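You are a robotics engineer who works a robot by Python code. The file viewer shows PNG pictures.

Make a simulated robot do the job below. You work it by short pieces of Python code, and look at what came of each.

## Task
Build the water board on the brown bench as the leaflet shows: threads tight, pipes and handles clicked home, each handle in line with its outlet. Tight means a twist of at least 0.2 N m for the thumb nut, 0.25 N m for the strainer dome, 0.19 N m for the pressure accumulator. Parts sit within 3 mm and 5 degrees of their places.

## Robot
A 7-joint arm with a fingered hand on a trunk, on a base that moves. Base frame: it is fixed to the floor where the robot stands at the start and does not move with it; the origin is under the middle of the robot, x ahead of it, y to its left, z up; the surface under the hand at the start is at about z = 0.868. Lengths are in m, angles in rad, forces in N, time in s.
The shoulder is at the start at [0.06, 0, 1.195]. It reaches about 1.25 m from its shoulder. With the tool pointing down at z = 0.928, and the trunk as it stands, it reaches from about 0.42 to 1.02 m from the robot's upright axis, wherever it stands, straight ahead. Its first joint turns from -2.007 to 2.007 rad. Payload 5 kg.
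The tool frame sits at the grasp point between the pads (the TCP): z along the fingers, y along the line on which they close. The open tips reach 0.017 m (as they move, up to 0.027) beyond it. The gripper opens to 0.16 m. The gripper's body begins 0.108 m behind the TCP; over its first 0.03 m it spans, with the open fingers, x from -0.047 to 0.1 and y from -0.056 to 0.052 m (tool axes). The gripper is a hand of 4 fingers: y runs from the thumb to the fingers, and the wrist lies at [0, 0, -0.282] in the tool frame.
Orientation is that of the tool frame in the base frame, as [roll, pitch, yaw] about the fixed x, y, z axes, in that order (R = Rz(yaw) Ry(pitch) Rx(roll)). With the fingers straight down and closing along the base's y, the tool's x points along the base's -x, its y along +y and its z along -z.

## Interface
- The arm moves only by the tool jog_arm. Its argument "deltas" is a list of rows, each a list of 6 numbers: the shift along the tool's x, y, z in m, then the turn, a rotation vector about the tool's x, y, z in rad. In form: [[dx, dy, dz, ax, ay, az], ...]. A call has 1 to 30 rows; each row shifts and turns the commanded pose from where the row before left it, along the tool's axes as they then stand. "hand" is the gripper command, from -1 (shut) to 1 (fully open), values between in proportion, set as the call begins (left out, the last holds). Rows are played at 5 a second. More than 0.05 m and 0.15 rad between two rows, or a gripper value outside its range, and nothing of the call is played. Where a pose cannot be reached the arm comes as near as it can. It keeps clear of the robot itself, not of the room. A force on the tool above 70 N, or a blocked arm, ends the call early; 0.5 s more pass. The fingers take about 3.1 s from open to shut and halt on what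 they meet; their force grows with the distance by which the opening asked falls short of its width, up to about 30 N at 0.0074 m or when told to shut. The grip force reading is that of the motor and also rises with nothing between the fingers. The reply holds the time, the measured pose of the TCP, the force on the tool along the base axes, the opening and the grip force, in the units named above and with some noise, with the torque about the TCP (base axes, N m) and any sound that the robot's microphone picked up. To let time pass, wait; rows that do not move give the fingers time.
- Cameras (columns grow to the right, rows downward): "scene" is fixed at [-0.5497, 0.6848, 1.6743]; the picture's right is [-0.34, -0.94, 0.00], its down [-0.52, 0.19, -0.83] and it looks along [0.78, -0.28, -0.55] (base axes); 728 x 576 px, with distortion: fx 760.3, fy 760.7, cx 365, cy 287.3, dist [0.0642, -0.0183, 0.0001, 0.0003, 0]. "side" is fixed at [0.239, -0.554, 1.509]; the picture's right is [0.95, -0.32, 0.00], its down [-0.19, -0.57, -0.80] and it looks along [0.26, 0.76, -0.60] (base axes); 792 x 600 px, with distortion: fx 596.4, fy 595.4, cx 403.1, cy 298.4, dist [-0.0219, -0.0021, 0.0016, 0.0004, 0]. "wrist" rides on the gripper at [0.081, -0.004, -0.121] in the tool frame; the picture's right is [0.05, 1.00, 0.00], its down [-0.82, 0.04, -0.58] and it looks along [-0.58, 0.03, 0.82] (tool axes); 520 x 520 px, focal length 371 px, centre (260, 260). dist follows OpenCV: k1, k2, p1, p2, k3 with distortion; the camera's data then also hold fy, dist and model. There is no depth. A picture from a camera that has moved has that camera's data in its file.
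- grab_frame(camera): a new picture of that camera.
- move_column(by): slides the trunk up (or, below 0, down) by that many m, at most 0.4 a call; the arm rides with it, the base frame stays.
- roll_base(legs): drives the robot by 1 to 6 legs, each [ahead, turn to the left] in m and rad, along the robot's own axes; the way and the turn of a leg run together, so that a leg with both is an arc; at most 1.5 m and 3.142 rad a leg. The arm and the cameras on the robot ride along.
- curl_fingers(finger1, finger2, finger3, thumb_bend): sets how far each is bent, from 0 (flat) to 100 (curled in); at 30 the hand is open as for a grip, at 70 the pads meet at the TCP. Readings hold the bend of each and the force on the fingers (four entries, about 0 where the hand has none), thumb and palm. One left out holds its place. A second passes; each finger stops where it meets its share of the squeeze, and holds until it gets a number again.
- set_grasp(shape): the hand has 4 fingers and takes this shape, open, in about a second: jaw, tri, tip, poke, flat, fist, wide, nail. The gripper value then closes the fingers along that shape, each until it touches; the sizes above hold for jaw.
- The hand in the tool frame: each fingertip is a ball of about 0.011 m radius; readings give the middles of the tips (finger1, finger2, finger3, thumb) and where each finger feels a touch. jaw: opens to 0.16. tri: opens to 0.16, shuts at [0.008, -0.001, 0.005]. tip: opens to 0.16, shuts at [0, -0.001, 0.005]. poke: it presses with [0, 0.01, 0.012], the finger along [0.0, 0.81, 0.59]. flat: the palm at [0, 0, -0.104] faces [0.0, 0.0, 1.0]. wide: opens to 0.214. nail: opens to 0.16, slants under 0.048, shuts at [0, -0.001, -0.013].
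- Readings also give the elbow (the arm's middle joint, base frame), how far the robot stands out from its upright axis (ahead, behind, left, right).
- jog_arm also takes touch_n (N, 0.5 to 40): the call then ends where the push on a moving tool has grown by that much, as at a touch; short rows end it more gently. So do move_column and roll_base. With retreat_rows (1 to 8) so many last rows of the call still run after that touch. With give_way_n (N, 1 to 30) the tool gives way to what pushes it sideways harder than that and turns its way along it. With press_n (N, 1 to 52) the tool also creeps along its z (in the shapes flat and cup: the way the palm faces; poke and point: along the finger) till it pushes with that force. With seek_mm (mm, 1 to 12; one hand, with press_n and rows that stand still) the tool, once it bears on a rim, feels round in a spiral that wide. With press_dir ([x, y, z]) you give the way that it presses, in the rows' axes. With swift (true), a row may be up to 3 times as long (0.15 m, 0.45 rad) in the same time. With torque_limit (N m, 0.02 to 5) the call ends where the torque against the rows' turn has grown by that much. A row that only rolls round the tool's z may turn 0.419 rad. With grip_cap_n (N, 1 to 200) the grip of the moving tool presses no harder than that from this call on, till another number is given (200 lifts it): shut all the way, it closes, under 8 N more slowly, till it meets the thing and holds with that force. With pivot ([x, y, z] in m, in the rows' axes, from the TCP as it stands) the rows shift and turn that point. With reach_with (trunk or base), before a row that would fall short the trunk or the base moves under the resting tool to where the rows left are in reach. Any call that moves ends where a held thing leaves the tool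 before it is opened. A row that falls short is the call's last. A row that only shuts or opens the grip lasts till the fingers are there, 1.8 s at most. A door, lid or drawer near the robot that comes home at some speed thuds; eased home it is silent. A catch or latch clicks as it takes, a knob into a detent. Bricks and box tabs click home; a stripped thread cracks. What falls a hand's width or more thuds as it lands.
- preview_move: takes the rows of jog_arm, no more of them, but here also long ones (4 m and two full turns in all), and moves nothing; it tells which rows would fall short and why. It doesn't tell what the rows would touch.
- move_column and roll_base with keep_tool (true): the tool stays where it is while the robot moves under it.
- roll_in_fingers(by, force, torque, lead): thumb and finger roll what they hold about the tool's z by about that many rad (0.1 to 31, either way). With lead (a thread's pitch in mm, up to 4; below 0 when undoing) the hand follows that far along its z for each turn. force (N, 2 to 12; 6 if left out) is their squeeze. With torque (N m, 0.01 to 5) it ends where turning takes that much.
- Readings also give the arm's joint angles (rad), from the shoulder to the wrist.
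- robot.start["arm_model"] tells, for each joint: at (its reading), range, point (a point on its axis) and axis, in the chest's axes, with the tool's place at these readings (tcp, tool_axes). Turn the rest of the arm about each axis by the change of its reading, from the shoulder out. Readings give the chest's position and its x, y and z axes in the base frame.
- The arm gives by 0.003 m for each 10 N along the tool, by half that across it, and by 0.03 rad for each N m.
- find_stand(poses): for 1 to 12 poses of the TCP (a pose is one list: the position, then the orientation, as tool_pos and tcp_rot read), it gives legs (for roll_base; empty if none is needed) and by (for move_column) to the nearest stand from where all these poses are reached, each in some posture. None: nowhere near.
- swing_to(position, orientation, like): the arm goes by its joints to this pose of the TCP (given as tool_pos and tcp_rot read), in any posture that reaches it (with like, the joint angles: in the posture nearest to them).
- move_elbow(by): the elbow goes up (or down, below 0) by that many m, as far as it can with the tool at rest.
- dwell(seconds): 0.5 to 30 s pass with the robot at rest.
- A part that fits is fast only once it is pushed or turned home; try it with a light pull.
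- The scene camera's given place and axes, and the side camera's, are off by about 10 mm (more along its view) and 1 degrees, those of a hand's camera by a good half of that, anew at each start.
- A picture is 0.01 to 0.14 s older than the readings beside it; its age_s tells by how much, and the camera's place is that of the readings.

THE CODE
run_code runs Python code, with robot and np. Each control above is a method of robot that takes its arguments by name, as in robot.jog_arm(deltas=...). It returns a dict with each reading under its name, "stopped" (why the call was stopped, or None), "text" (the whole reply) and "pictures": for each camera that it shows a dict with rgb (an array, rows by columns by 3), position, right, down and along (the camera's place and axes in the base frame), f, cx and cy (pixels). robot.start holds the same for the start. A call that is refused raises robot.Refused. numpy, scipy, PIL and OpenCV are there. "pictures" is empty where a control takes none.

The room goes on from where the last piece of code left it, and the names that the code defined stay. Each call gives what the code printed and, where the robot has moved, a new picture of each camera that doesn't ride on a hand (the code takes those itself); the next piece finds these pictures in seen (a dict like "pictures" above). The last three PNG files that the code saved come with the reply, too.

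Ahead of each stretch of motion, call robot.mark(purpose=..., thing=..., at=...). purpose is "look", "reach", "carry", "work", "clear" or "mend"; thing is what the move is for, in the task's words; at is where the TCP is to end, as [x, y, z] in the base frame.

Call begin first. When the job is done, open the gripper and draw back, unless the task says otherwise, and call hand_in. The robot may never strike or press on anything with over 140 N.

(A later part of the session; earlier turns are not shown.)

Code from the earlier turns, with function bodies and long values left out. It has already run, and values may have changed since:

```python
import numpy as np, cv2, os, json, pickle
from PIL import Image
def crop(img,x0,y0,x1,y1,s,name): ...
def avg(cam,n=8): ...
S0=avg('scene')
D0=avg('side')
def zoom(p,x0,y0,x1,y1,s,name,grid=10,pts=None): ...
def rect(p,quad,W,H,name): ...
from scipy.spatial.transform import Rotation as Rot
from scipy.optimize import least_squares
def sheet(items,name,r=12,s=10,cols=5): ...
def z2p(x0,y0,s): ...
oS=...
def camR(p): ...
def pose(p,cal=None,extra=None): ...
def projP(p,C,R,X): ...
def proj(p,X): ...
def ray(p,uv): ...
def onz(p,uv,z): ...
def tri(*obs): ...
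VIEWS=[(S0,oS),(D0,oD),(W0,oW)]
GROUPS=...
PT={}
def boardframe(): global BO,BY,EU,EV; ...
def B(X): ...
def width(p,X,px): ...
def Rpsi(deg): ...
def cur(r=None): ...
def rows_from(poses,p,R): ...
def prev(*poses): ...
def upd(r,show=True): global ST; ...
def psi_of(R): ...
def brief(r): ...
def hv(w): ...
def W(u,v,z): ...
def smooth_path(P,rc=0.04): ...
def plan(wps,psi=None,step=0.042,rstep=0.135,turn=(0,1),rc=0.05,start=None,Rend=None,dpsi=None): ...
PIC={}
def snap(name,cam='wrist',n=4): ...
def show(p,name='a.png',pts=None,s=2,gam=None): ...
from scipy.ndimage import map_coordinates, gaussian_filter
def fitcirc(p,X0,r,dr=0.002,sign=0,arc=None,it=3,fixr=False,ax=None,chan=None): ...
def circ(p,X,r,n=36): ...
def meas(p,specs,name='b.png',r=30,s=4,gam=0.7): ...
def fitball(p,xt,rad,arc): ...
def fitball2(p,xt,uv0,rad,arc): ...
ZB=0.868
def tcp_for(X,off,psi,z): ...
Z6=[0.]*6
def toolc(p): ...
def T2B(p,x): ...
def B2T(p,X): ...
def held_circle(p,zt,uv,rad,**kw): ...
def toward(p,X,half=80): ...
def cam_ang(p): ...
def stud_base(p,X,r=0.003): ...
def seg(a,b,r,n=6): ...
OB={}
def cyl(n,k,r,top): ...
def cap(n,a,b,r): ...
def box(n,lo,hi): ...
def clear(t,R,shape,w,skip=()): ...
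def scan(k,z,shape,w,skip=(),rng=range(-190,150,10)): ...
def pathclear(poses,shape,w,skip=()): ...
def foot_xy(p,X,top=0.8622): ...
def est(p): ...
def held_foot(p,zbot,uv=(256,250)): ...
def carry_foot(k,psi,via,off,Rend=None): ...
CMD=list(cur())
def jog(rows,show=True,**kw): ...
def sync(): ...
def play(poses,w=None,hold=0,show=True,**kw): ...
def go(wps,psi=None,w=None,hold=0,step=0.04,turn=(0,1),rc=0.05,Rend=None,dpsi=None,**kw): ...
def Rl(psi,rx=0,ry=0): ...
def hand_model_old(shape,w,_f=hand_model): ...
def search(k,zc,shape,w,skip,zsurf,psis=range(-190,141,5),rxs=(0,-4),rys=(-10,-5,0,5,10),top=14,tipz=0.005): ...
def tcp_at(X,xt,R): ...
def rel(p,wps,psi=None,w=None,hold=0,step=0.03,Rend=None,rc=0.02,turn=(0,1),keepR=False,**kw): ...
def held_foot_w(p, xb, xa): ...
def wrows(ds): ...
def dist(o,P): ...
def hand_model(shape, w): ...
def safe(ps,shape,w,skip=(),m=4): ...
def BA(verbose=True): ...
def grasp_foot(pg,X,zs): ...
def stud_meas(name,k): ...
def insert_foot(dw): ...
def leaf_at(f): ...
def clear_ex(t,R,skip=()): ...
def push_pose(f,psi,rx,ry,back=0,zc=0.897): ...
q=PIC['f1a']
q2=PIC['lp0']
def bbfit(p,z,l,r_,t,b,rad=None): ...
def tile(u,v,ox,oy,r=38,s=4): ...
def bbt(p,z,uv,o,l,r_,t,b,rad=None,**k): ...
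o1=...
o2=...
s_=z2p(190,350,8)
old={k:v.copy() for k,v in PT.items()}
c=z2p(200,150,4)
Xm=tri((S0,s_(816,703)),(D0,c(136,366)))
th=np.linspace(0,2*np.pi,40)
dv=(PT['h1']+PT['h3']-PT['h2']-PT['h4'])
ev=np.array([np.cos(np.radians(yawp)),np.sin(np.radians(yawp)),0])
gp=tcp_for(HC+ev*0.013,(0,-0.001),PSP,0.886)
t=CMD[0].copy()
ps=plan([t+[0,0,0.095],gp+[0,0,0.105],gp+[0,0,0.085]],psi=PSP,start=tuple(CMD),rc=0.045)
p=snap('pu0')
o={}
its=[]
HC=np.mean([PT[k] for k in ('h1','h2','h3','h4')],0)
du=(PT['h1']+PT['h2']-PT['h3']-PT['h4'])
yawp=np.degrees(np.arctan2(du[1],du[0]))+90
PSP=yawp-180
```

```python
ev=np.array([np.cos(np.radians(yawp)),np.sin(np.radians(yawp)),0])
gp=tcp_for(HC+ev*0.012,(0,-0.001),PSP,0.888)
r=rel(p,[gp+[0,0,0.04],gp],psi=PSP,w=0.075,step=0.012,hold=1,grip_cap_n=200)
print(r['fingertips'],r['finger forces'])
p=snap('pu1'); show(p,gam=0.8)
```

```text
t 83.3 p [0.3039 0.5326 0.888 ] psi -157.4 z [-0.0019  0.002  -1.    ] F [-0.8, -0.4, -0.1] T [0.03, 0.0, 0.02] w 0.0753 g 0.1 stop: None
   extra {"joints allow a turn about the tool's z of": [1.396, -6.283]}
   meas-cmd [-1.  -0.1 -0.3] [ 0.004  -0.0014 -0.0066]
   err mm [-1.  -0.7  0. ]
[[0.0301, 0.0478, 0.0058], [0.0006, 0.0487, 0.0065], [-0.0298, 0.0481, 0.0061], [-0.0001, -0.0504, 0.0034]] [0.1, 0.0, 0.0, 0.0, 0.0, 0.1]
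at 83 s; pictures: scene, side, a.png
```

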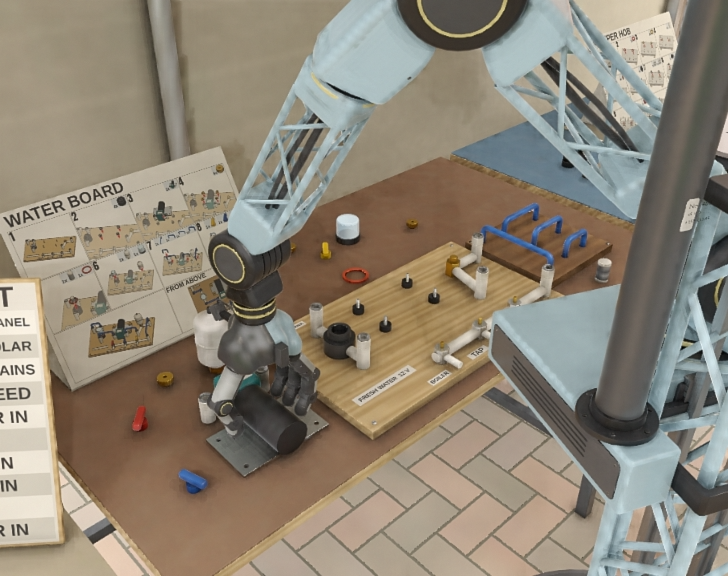

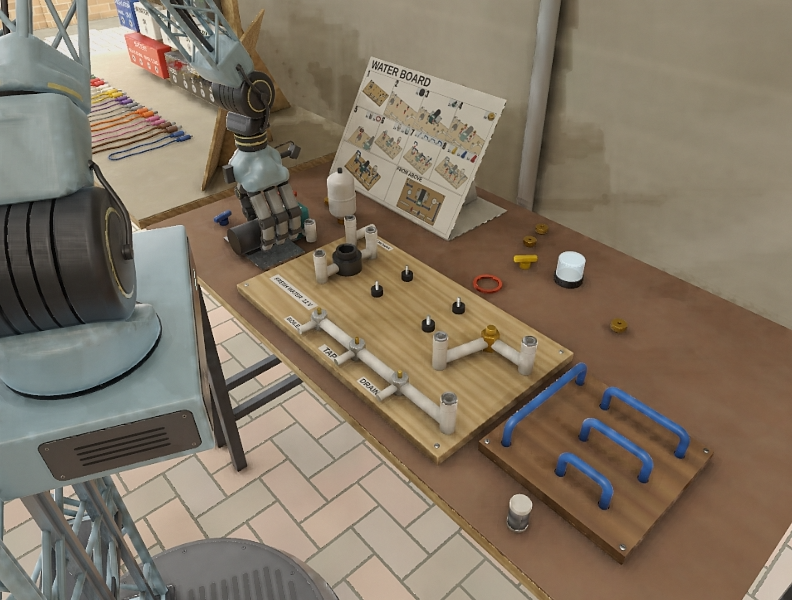

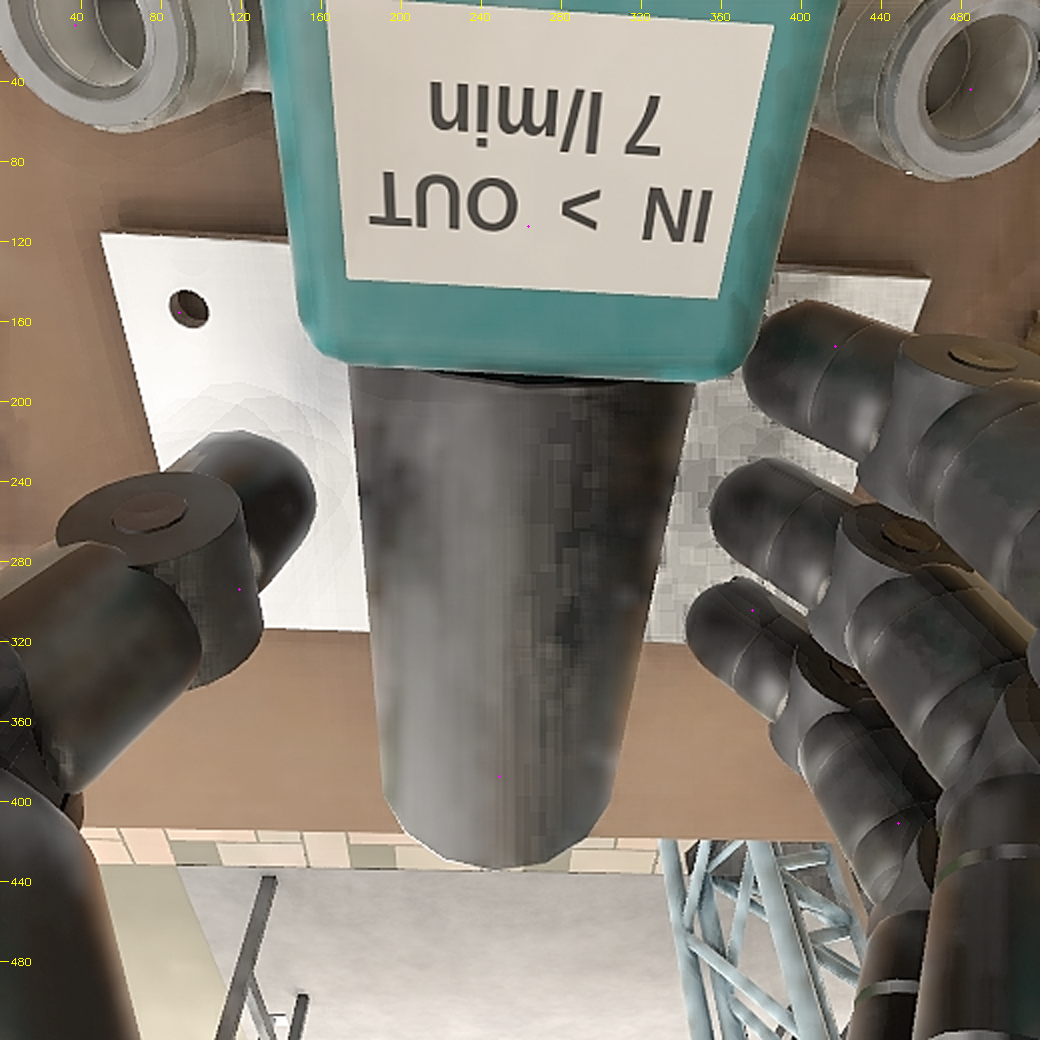

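```python
r=jog([Z6]*3,hand=-1,grip_cap_n=200); print(r['fingertips'],r['finger forces'])
p=snap('pu2'); show(p,gam=0.8,pts=[])
q=PIC['pu0']
sheet([('l1',q,(215,6)),('l2',q,(327.5,13)),('l3',q,(216,83)),('l4',q,(318,89)),('c3',q,(122,82.5)),('c1',q,(401,99)),('c4',q,(143,235)),('c2',q,(364.5,244.5))],'b.png',r=8,s=14,cols=4)
```

```text
t 85.6 p [0.3055 0.5328 0.8874] psi -157.4 z [-0.0015  0.0011 -1.    ] F [0.3, 1.0, -3.8] T [-0.08, 0.01, -0.02] w 0.051 g 30.6 stop: None
   extra {'mean force': [-0.01, -0.04, -0.08], 'touch': [[0.03, 0.0265, 0.0051], [0.0006, 0.027, 0.0038], [-0.03, 0.027, 0.0043], [-0.0004, -0.0287, 0.0038]], "joints allow a turn about the tool's z of": [1.396, -6.283]}
   meas-cmd [ 0.9  0.1 -0.8] [ 0.002  -0.001  -0.0049]
[[0.0295, 0.0356, 0.0053], [-0.0005, 0.0353, 0.0057], [-0.0298, 0.0344, 0.0062], [-0.0006, -0.0383, 0.0038]] [9.5, 9.0, 9.2, 0.1, 29.0, 0.0]
at 86 s; pictures: scene, side, a.png, b.png
```

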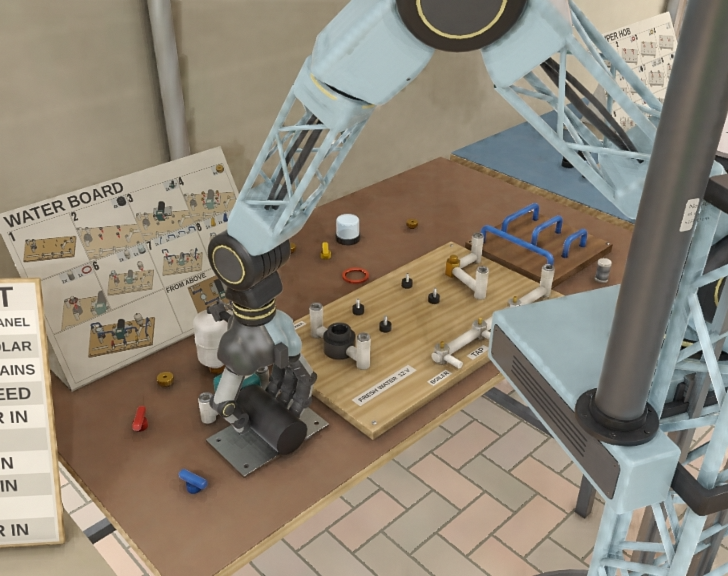

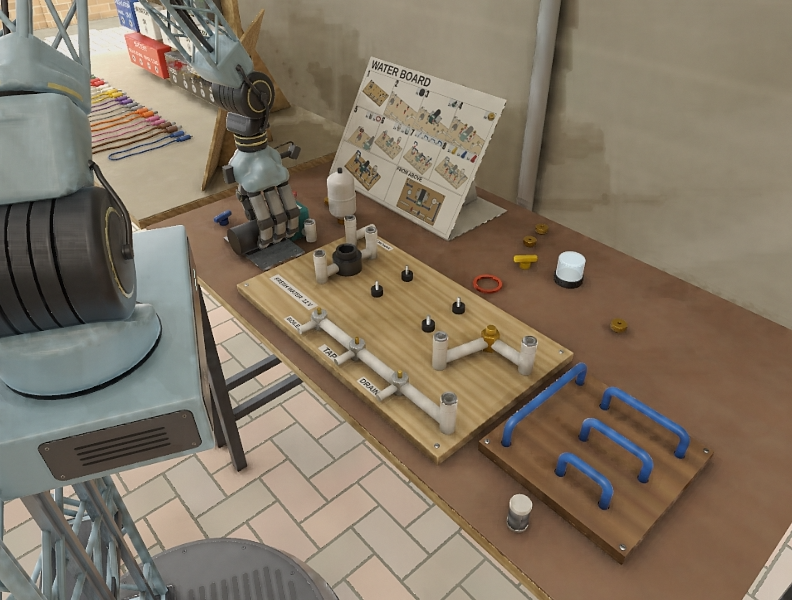

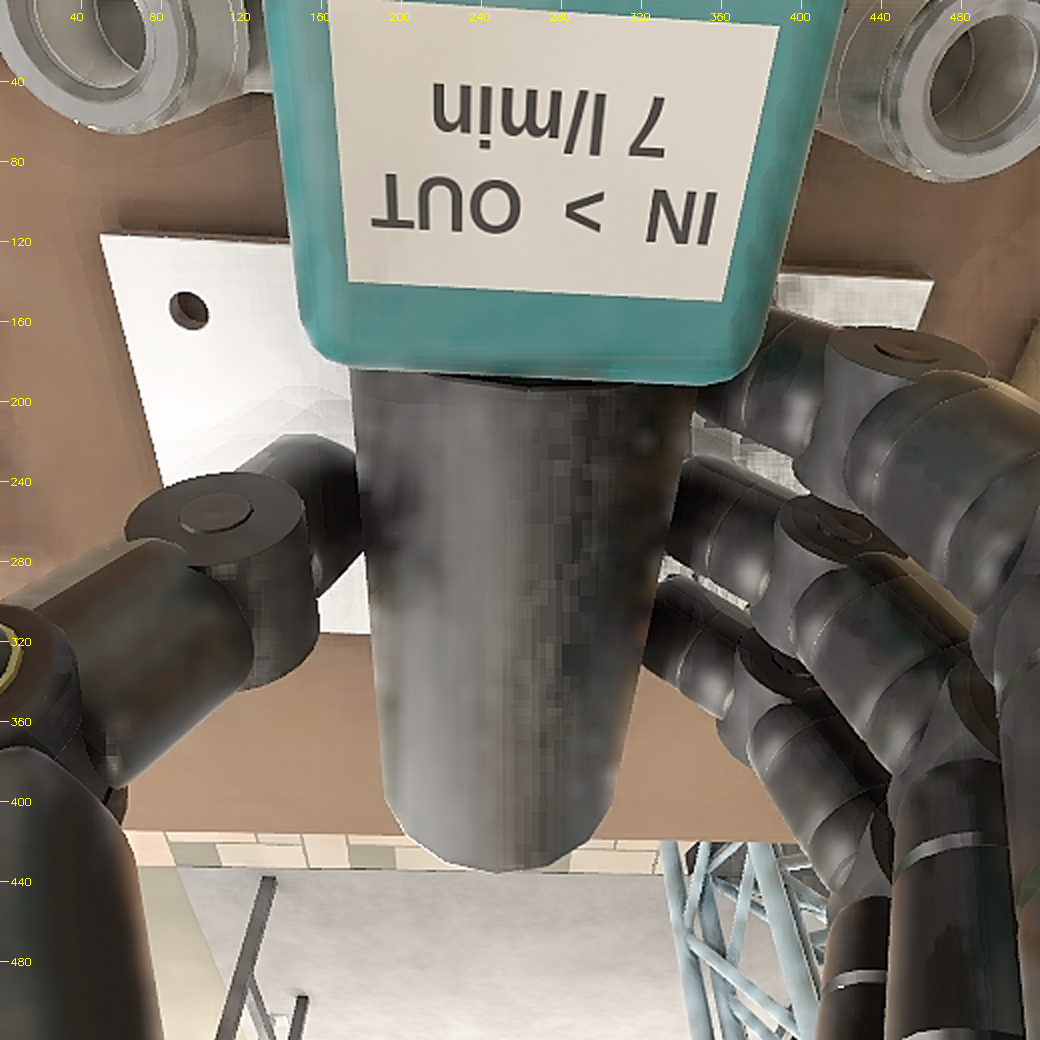

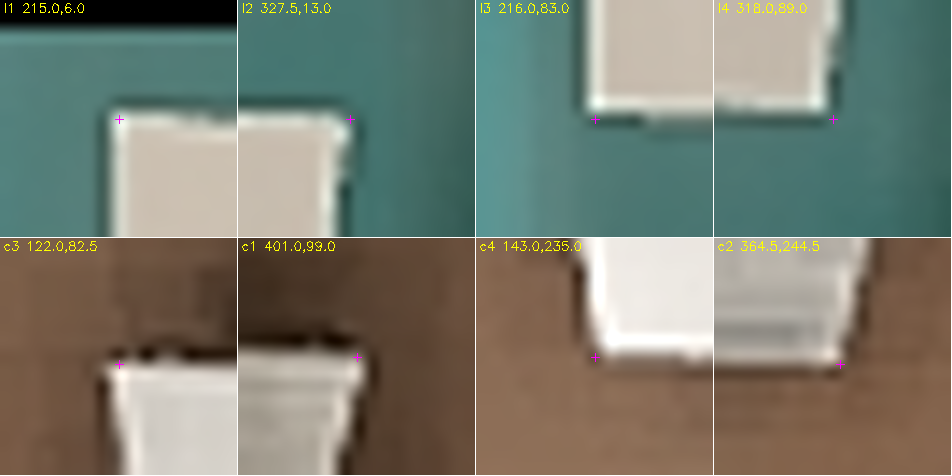

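```python
robot.mark(purpose='carry',thing='pump',at=[0.52,0.22,0.918])
r=jog(wrows([[0,0,0.004],[0,0,0.01],[0,0,0.02],[0,0,0.03],[0,0,0.03],[0,0,0.018]]))
print(r['finger forces'])
p=snap('pu3'); show(p,gam=0.8,pts=[])
```

```text
t 88.0 p [0.3046 0.5317 1.0003] psi -157.8 z [-0.0023 -0.0048 -1.    ] F [-0.2, 0.7, -11.2] T [-0.06, 0.17, 0.02] w 0.0511 g 30.5 stop: None
   extra {'touch': [[0.0298, 0.0281, 0.0049], [-0.0001, 0.0262, 0.0045], [-0.0298, 0.0266, 0.0032], [0.0002, -0.0295, 0.0027]], "joints allow a turn about the tool's z of": [1.047, -6.283]}
   meas-cmd [-0.2 -1.   0.3] [-0.0037 -0.0038  0.0043]
[9.9, 9.4, 9.5, 0.0, 28.6, 0.0]
at 88 s; pictures: scene, side, a.png
```

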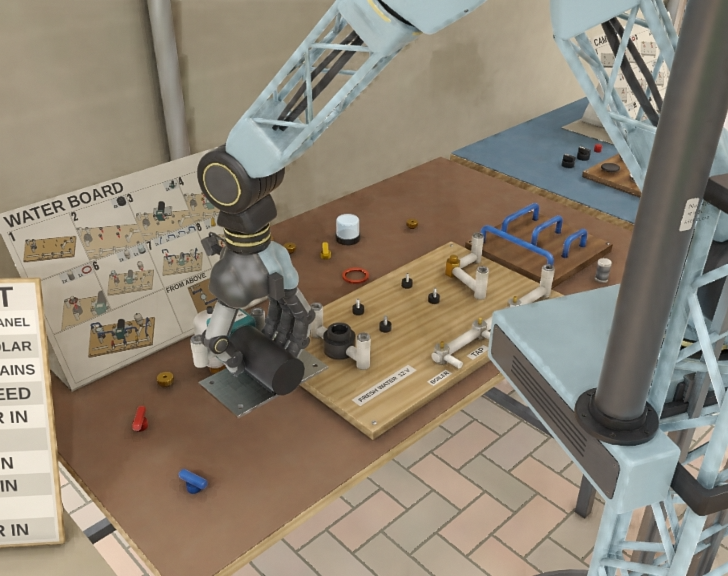

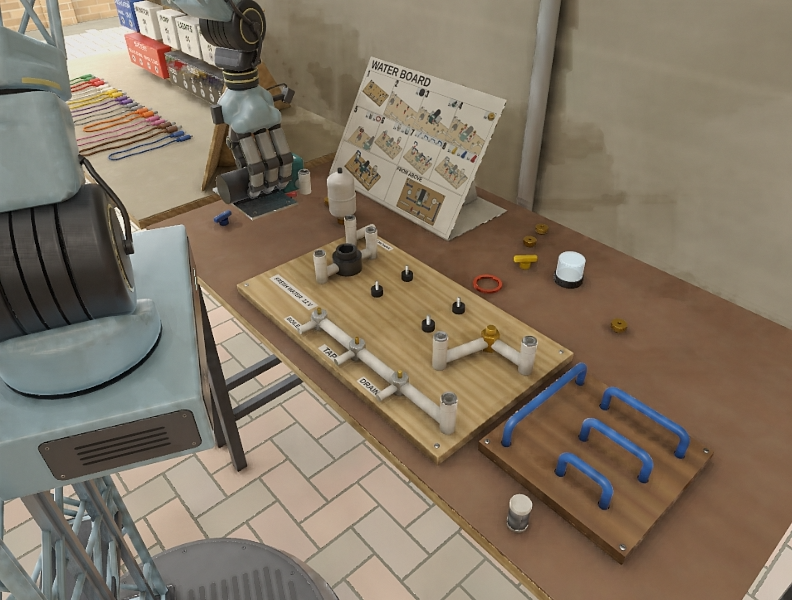

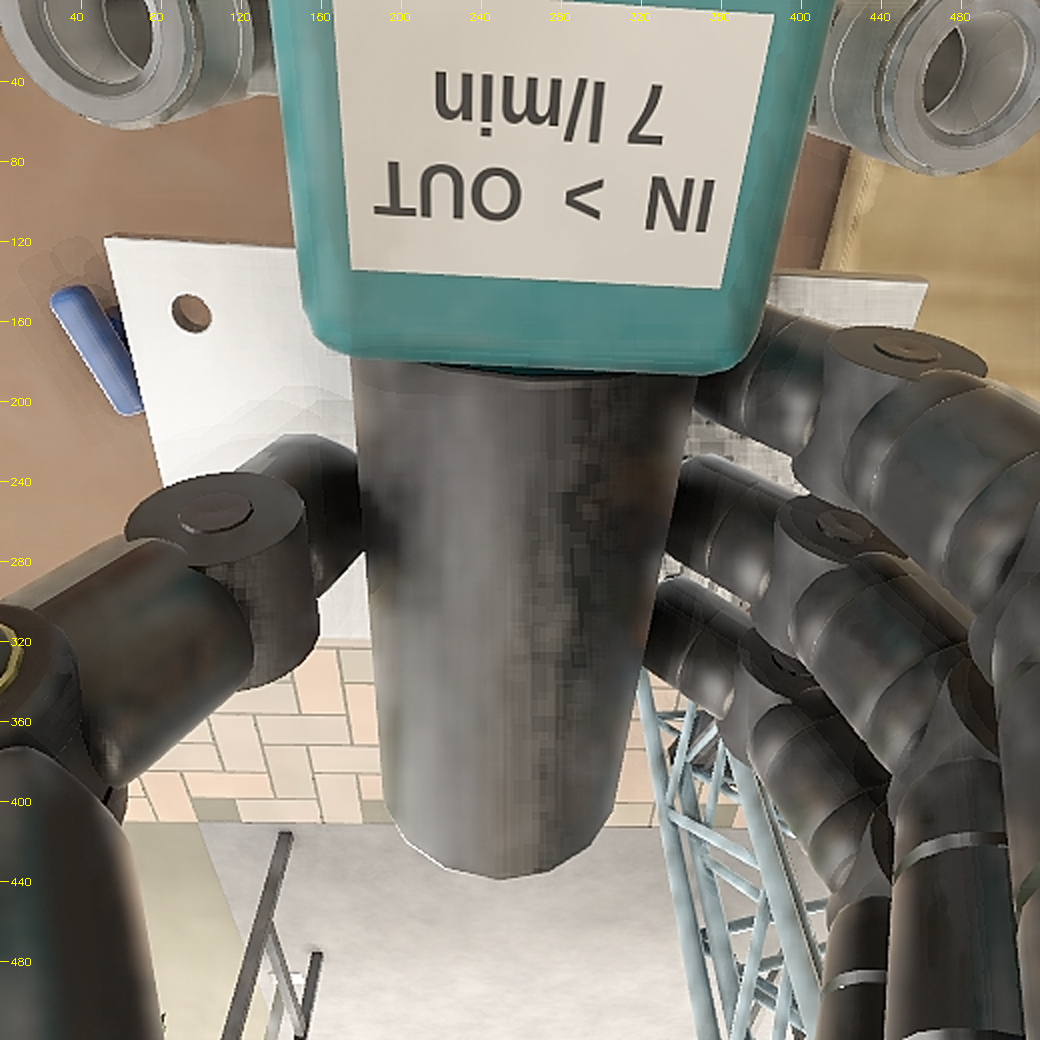

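```python
def line_pts(a,b,n=10):
    a=np.array(a,float);b=np.array(b,float); t=np.linspace(0,1,n)[:,None]; return a*(1-t)+b*t,np.tile((b-a)/np.linalg.norm(b-a),(n,1))
def arc_pts(c,r,e1,e2,a0,a1,n=14):
    th=np.radians(np.linspace(a0,a1,n))[:,None]; e1=np.array(e1,float);e2=np.array(e2,float)
    return np.array(c,float)+r*(np.cos(th)*e1+np.sin(th)*e2),-np.sin(th)*e1+np.cos(th)*e2
def find_edges(p,X,T,rng=3.0,chan=None):
    if '_g' not in p: p['_g']=gaussian_filter(p['rgb'].astype(np.float32),(0.8,0.8,0))**0.6
    uv=proj(p,X); tn=proj(p,X+T*1e-4)-uv; tn/=np.linalg.norm(tn,axis=1)[:,None]; n=np.c_[-tn[:,1],tn[:,0]]
    s=np.arange(-rng,rng+0.01,0.2); V=0
    for o in (-1,0,1):
        q=uv[:,None]+n[:,None]*s[None,:,None]+tn[:,None]*o
        V=V+np.stack([map_coordinates(p['_g'][...,c],[q[...,1],q[...,0]],order=1,mode='nearest') for c in range(3)],-1)
    G=np.gradient(V,axis=1); g=gaussian_filter(np.linalg.norm(G,axis=-1),(0,2))
    j=g.argmax(1); H,Wd=p['rgb'].shape[:2]
    ok=(j>0)&(j<len(s)-1)&(uv.min(1)>3)&(uv[:,0]<Wd-4)&(uv[:,1]<H-4)
    return uv+n*s[j][:,None],n,ok
def track(p,M,T,t0,R0_,rngs=(6,3,2),prior=None,dof=6):
    # M,T model points/tangents; pose (t0,R0_) model->base
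    x=np.zeros(6)
    def P(x): return t0+x[:3],Rot.from_rotvec(x[3:]).as_matrix()@R0_
    for rng in rngs:
        t,R=P(x); E,n,ok=find_edges(p,t+M@R.T,T@R.T,rng)
        def f(x):
            t,R=P(x); r=((proj(p,t+M@R.T)-E)*n).sum(1)[ok]/0.3
            return np.r_[r,x/(prior if prior is not None else np.r_[[0.02]*3,[0.2]*3])]
        s=least_squares(f,x,x_scale=0.001,loss='soft_l1',f_scale=1.5); x=s.x
    t,R=P(x); res=((proj(p,t+M@R.T)-E)*n).sum(1)
    return t,R,E[ok],res,ok
def cat(parts): return np.vstack([a for a,b in parts])/1000,np.vstack([b for a,b in parts])
q1=PIC['pu1']; Rp0=Rot.from_euler('z',yawp,degrees=True).as_matrix()
plate=[line_pts((50,78,0),(50,45,0),10),line_pts((50,-78,0),(50,-50,0),10),line_pts((48,80,0),(-8,80,0),12),line_pts((49,-80,0),(40,-80,0),4),line_pts((-50,52,0),(-50,44,0),5),arc_pts((36,66,0),3.75,(1,0,0),(0,1,0),0,345,20)]
Mp,Tp=cat(plate)
t1,R1,E,res,ok=track(q1,Mp,Tp,HC,Rp0,prior=np.r_[0.005,0.005,0.001,0.002,0.002,0.01]); print(t1-HC,Rot.from_matrix(R1@Rp0.T).as_rotvec(),np.round(res,1))
def inP(p,uv,zm,t,R):
    C,d=ray(p,uv); Cl=R.T@(C-t); dl=R.T@d; return (Cl+dl*(zm/1000-Cl[2])/dl[2])*1000
for a0_,a1_ in [((216,82.5),(172.5,139.5)),((317.7,88.5),(358.5,148.5)),((327.8,12.7),(386.5,12))]:
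    C0,d0=ray(PIC['pu0'],a0_); C1,d1=ray(q1,a1_); A=np.zeros((3,3));b_=np.zeros(3)
    for C,d in ((Rp0.T@(C0-HC),Rp0.T@d0),(R1.T@(C1-t1),R1.T@d1)): Mm=np.eye(3)-np.outer(d,d); A+=Mm; b_+=Mm@C
    print(np.linalg.solve(A,b_)*1000, inP(q1,a1_,63,t1,R1),inP(PIC['pu0'],a0_,63,HC,Rp0))
print(Rp0.T@(PT['pA']-HC),Rp0.T@(PT['pB']-HC))
show(q1,pts=E)
```

```text
[ 0.0009 -0.0013 -0.0005] [-0.0004  0.0029 -0.002 ] [-0.   0.2 -0.2  0.2 -0.   0.2 -0.2  0.4 -0.2 -0.6 -0.4 -0.2 -0.6 -0.2 -0.   0.4 -0.   0.2  0.4  0.4  0.2  0.2  0.2  0.2  0.   0.   0.   0.2  0.   0.  -0.2
 -0.2  0.  -0.2  0.   0.  -0.2 -0.2 -0.  -0.   0.2 -0.4  0.  -0.2 -0.2  0.  -0.2 -0.2 -0.4 -0.2 -0.2 -0.2 -0.2 -0.  -0.   0.2 -0.  -0.2 -0.2 -0.2 -0.2]
[63.8644 20.5797 63.946 ] [63.6044 20.8309 63.    ] [63.6633 20.6229 63.    ]
[ 63.0927 -21.5625  60.2444] [ 63.9011 -20.7075  63.    ] [ 63.6186 -21.1927  63.    ]
[ 89.4938 -22.0474  57.8544] [ 89.4269 -20.5748  63.    ] [ 89.6524 -21.2401  63.    ]
[ 0.0849 -0.0524  0.0437] [0.0855 0.0514 0.0437]
at 88 s; pictures: a.png
```

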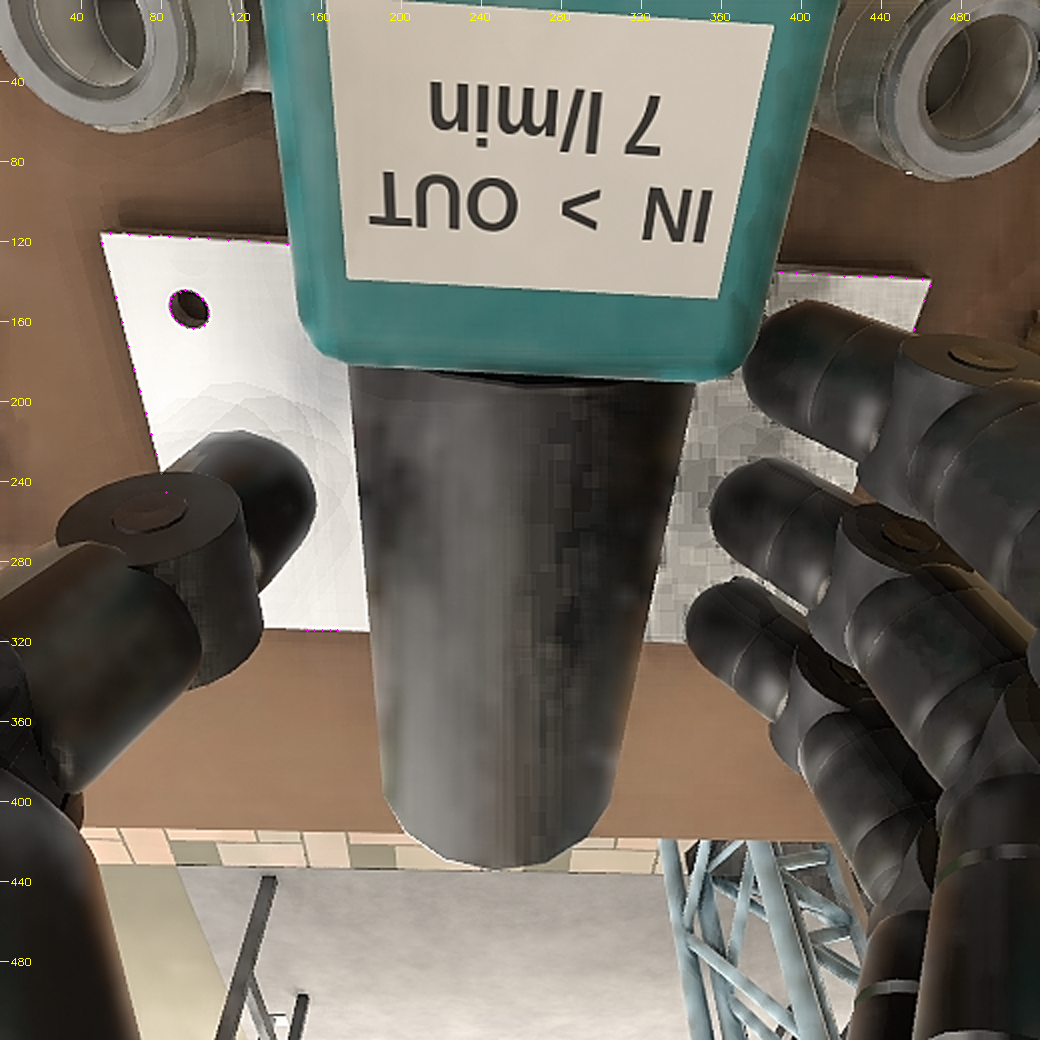

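```python
extra=[line_pts((63.7,18,62.3),(63.7,-18,62.3),10),line_pts((65,21,62.3),(87,21,62.3),8),line_pts((65,-21,62.3),(88,-21,62.3),8),line_pts((89.5,-2,62.3),(89.5,-19,62.3),5),
       arc_pts((-61.5,0,31.5),28,(0,1,0),(0,0,1),40,140,12)]
Me,Te=cat(extra)
E,n,ok=find_edges(q1,t1+Me@R1.T,Te@R1.T,5)
for i in range(len(Me)):
    if i<31: Me[i]=inP(q1,E[i],62.3,t1,R1)/1000
    else:
        C,d=ray(q1,E[i]); Cl=R1.T@(C-t1); dl=R1.T@d; Me[i]=Cl+dl*(-0.0615-Cl[0])/dl[0]
print(ok.all(),np.round(Me[[0,9,10,17,18,25,26,31,36,42]]*1000,1))
MP=np.vstack([Mp,Me]); TP=np.vstack([Tp,Te])
tt,Rt=toolc(q1); PH=(Rt.T@(t1-tt),Rt.T@R1)
def pump_pose(p,rngs=(9,5,3,2)):
    global PH
    tt,Rt=toolc(p); t,R,E,res,ok=track(p,MP,TP,tt+Rt@PH[0],Rt@PH[1],rngs)
    PH=(Rt.T@(t-tt),Rt.T@R); print('in hand',np.round(PH[0]*1000,1),'tilt deg',np.round(np.degrees(Rot.from_matrix(np.diag([1,-1,-1.]).T@PH[1]).as_rotvec()),2),'res',np.round(np.median(np.abs(res[ok])),2),np.round(np.percentile(np.abs(res[ok]),90),2),ok.sum())
    return t,R,E
pump_pose(PIC['pu2']); t,R,E=pump_pose(PIC['pu3']); show(PIC['pu3'],pts=E)
SC=np.mean([PT[k] for k in ('stFL','stNL','stFR','stNR')],0); du=PT['stFR']+PT['stNR']-PT['stFL']-PT['stNL']; yaws=np.degrees(np.arctan2(du[1],du[0]))+90
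dv=PT['stFR']+PT['stFL']-PT['stNR']-PT['stNL']; print(SC,yaws,np.degrees(np.arctan2(dv[1],dv[0])),np.degrees(BY))
```

```text
True [[ 63.5  18.   62.3]
 [ 63.5 -18.   62.3]
 [ 65.   20.9  62.3]
 [ 87.   20.9  62.3]
 [ 65.  -20.9  62.3]
 [ 88.  -20.8  62.3]
 [ 89.4  -2.   62.3]
 [-61.5  21.3  49.3]
 [-61.5   2.2  58.4]
 [-61.5 -21.2  49.3]]
in hand [-10.7  -1.8  33. ] tilt deg [-0.12 -0.01 -0.53] res 0.16 0.23 102
in hand [-11.5  -1.8  32.9] tilt deg [-0.06  1.59 -0.54] res 0.2 0.43 98
[0.522  0.2231 0.8957] 23.38974598561495 23.094034629012324 23.303628284993838
at 88 s; pictures: a.png
```

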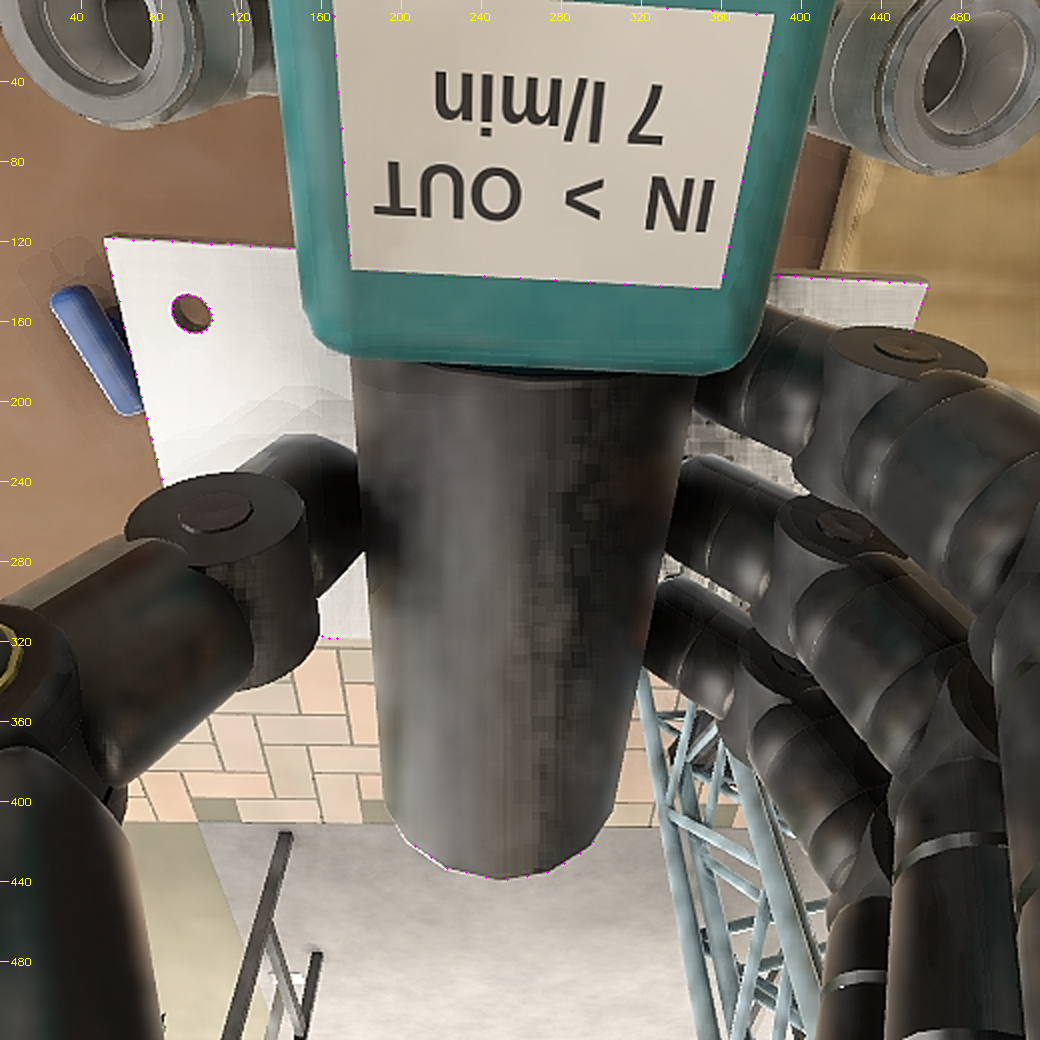

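```python
YS=23.33
def pump_tool(gap):
    Rg=Rot.from_euler('z',YS+180,degrees=True).as_matrix(); tg=np.r_[SC[:2],0.8957+0.004+gap]
    Rt=Rg@PH[1].T; return tg-Rt@PH[0],Rt
def split(R):
    ps_=psi_of(R); return ps_,Rot.from_matrix(Rpsi(ps_).T@R).as_rotvec()
tg,Rg=pump_tool(0.012); ps_,lean=split(Rg); print(tg,ps_,lean)
for k in ('motor','head','pA','pB'): OB.pop(k)
t=CMD[0].copy(); mid=W(-190,-5,1.005)
ps=plan([mid,np.r_[tg[:2],1.0],tg],dpsi=ps_-psi_of(CMD[1]),Rend=lean,start=tuple(CMD),turn=(0.0,0.8),rc=0.05,step=0.03,rstep=0.13)
def pump_clear(t,R):
    S=np.array([[x,y,-2,2] for x in (-50,0,50) for y in (-80,-40,0,40,80)]+[[85,y,z,13] for y in (-52,52) for z in (10,35)]+[[x,y,z,8] for x in (60,90) for y in (-24,24) for z in (6,55)]+[[-40,0,31,28]],float)
    P=t+(PH[0]+S[:,:3]/1000@PH[1].T)@R.T; Pb=np.c_[(P-BO)@EU,(P-BO)@EV,P[:,2]]*1000
    return min((round(float((dist(o,Pb)-S[:,3]).min()),1),n) for n,o in OB.items())
pc=min(pump_clear(*x) for x in ps); print(len(ps),pc); assert pc[0]>8
safe(ps,'jaw',0.056,m=10)
print(robot.preview_move(deltas=rows_from(ps[:30],*CMD))['text'])
```

```text
[0.5115 0.2205 0.9449] 23.87016667568603 [0.0008 0.0277 0.    ]
29 (19.4, 'stNL')
clearance (38.5, 'stNL')
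every row is in reach
fingertips at the last pose, as now bent (base frame): [[0.47, 0.241, 0.939], [0.497, 0.253, 0.939], [0.524, 0.265, 0.938], [0.527, 0.186, 0.941]]
at 88 s; pictures: scene, side
```

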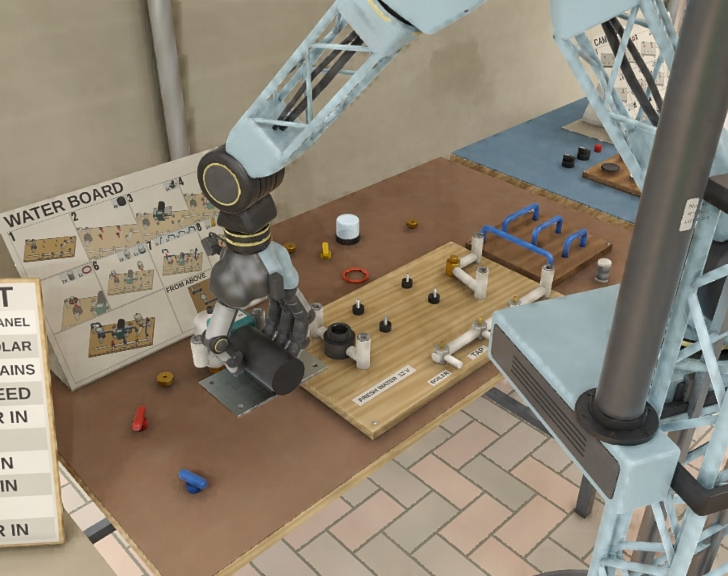

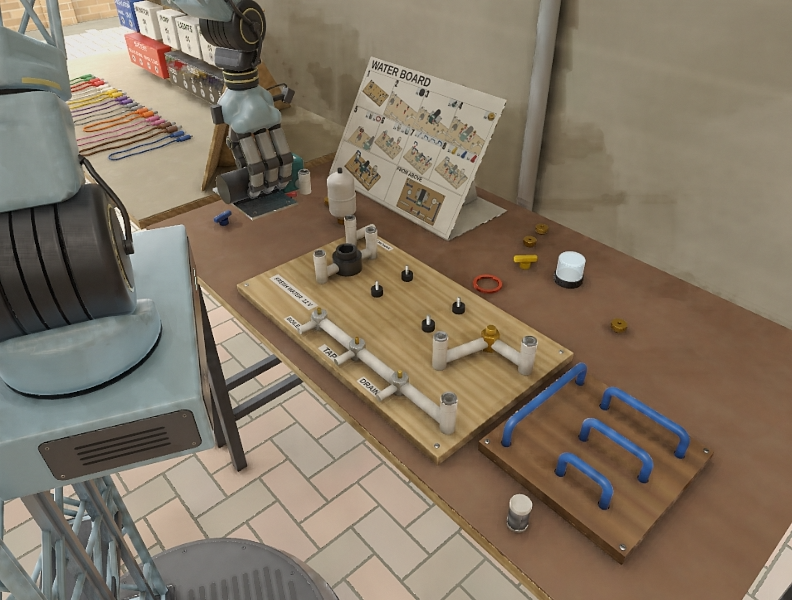

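```python
robot.mark(purpose='carry',thing='pump',at=(tg-[0,0,0.028]).tolist())
r=play(ps,hold=1)
p=snap('pu4'); t,R,E=pump_pose(p); print(t,SC,np.degrees(Rot.from_matrix(R).as_euler('xyz')))
show(p,gam=0.8,pts=np.r_[E,circ(p,np.r_[PT['stNL'][:2],ZB],0.011),circ(p,np.r_[PT['stNR'][:2],ZB],0.011),circ(p,PT['stNR'],0.002,8)])
```

```text
t 94.1 p [0.5111 0.22   0.9436] psi 24.0 z [-0.0248 -0.0106 -0.9996] F [0.1, 1.1, -10.0] T [0.07, -0.16, 0.0] w 0.0507 g 30.1 stop: None
   extra {'touch': [[0.0299, 0.0279, 0.0047], [0.0012, 0.0271, 0.0042], [-0.0302, 0.027, 0.0034], [0.0002, -0.0291, 0.0037]], "joints allow a turn about the tool's z of": [5.585, -2.443]}
   meas-cmd [-0.4 -0.5 -1.3] [-0.0012 -0.0007 -0.002 ]
   err mm [-0.4 -0.5 -1.3] rows 29
in hand [-12.   -1.5  33. ] tilt deg [-0.11  2.62 -0.33] res 0.27 0.67 92
[0.5219 0.224  0.9102] [0.522  0.2231 0.8957] [  -0.1874    1.2239 -156.4176]
at 94 s; pictures: scene, side, a.png
```

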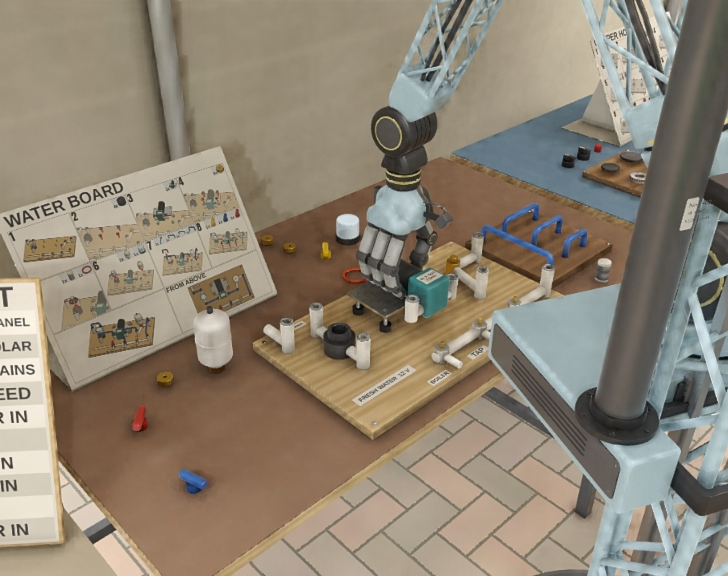

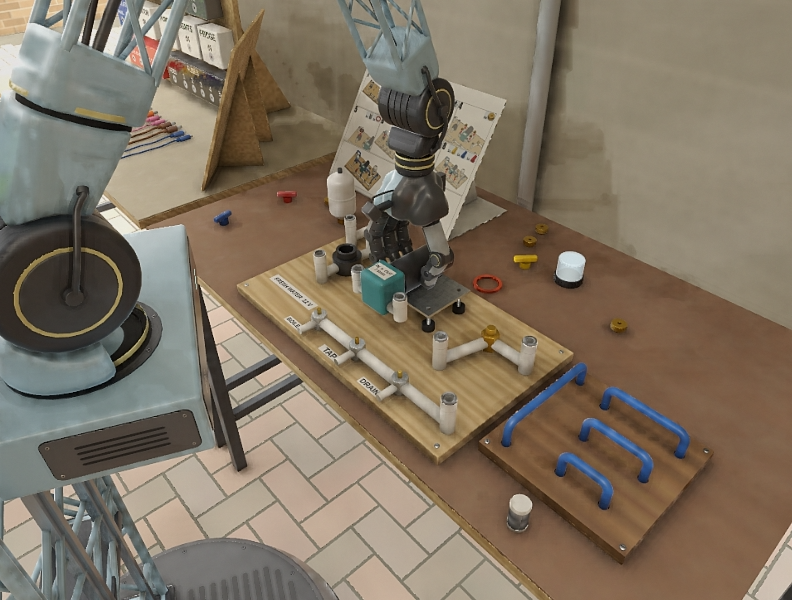

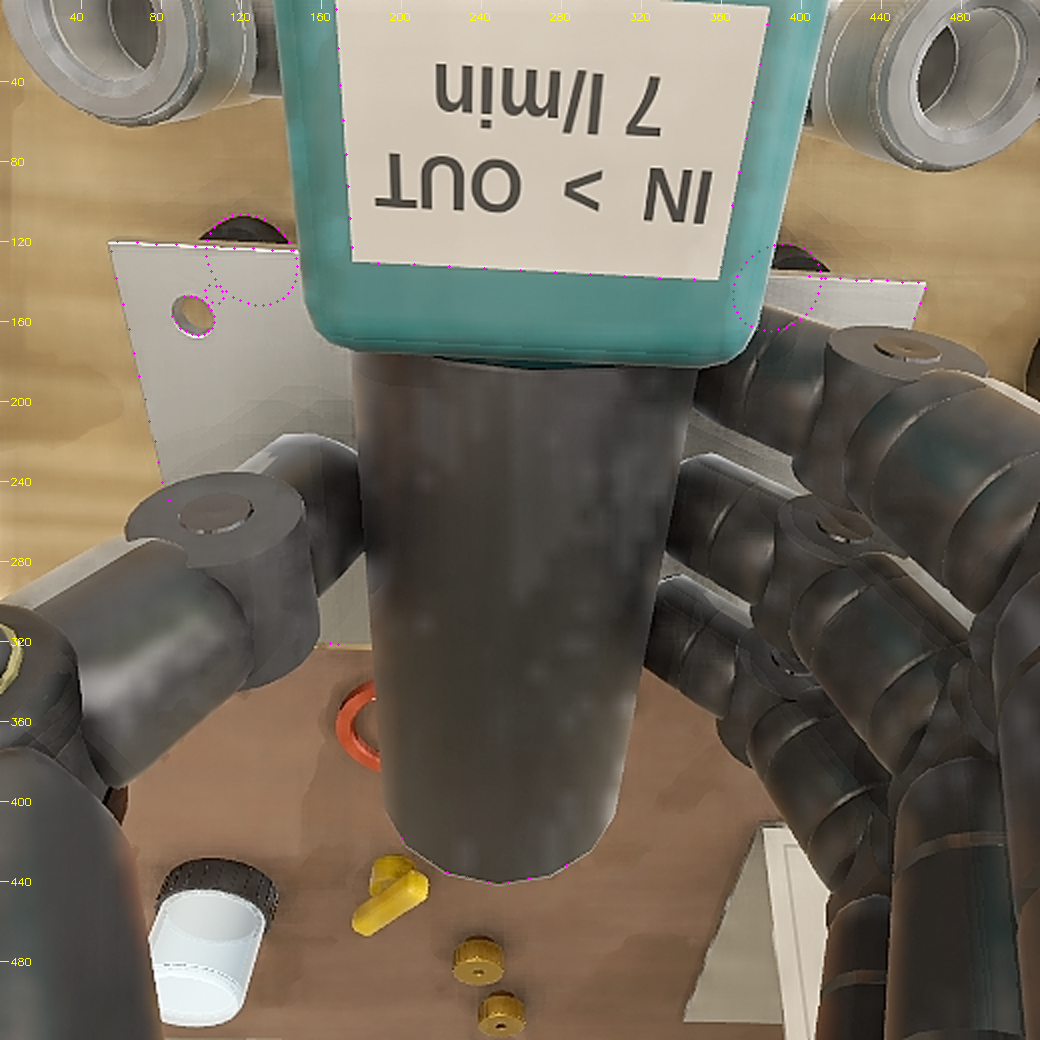

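```python
def feet_ov(p): return np.vstack([circ(p,np.r_[PT[k][:2],z],0.011,60) for k in ('stNL','stNR') for z in (ZB,ZB+0.012)]+[circ(p,PT['stNR'],0.002,12)])
im1=zoom(p,75,95,165,180,7,None,10,feet_ov(p)); im2=zoom(p,360,95,450,180,7,None,10,feet_ov(p))
Image.fromarray((255*(np.hstack([im1,im2])/255.)**0.6).astype(np.uint8)).save('a.png')
dd=snap('d','side',4); ss=snap('s','scene',4)
def plate_ov(c,t,R):
    M=np.array([[50,80,0],[50,-80,0],[-50,80,0],[-50,-80,0],[36,66,0],[36,-66,0],[-36,66,0],[-36,-66,0],[85.2,52,43.7],[85.2,-52,43.7]])/1000
    return proj(c,np.r_[t+M@R.T,[PT[k] for k in ('stFL','stNL','stFR','stNR')]])
zoom(dd,385,265,485,345,11,'b.png',10,plate_ov(dd,t,R))
zoom(ss,340,270,430,345,11,'c.png',10,plate_ov(ss,t,R))
```

```text
at 94 s; pictures: a.png, b.png, c.png
```

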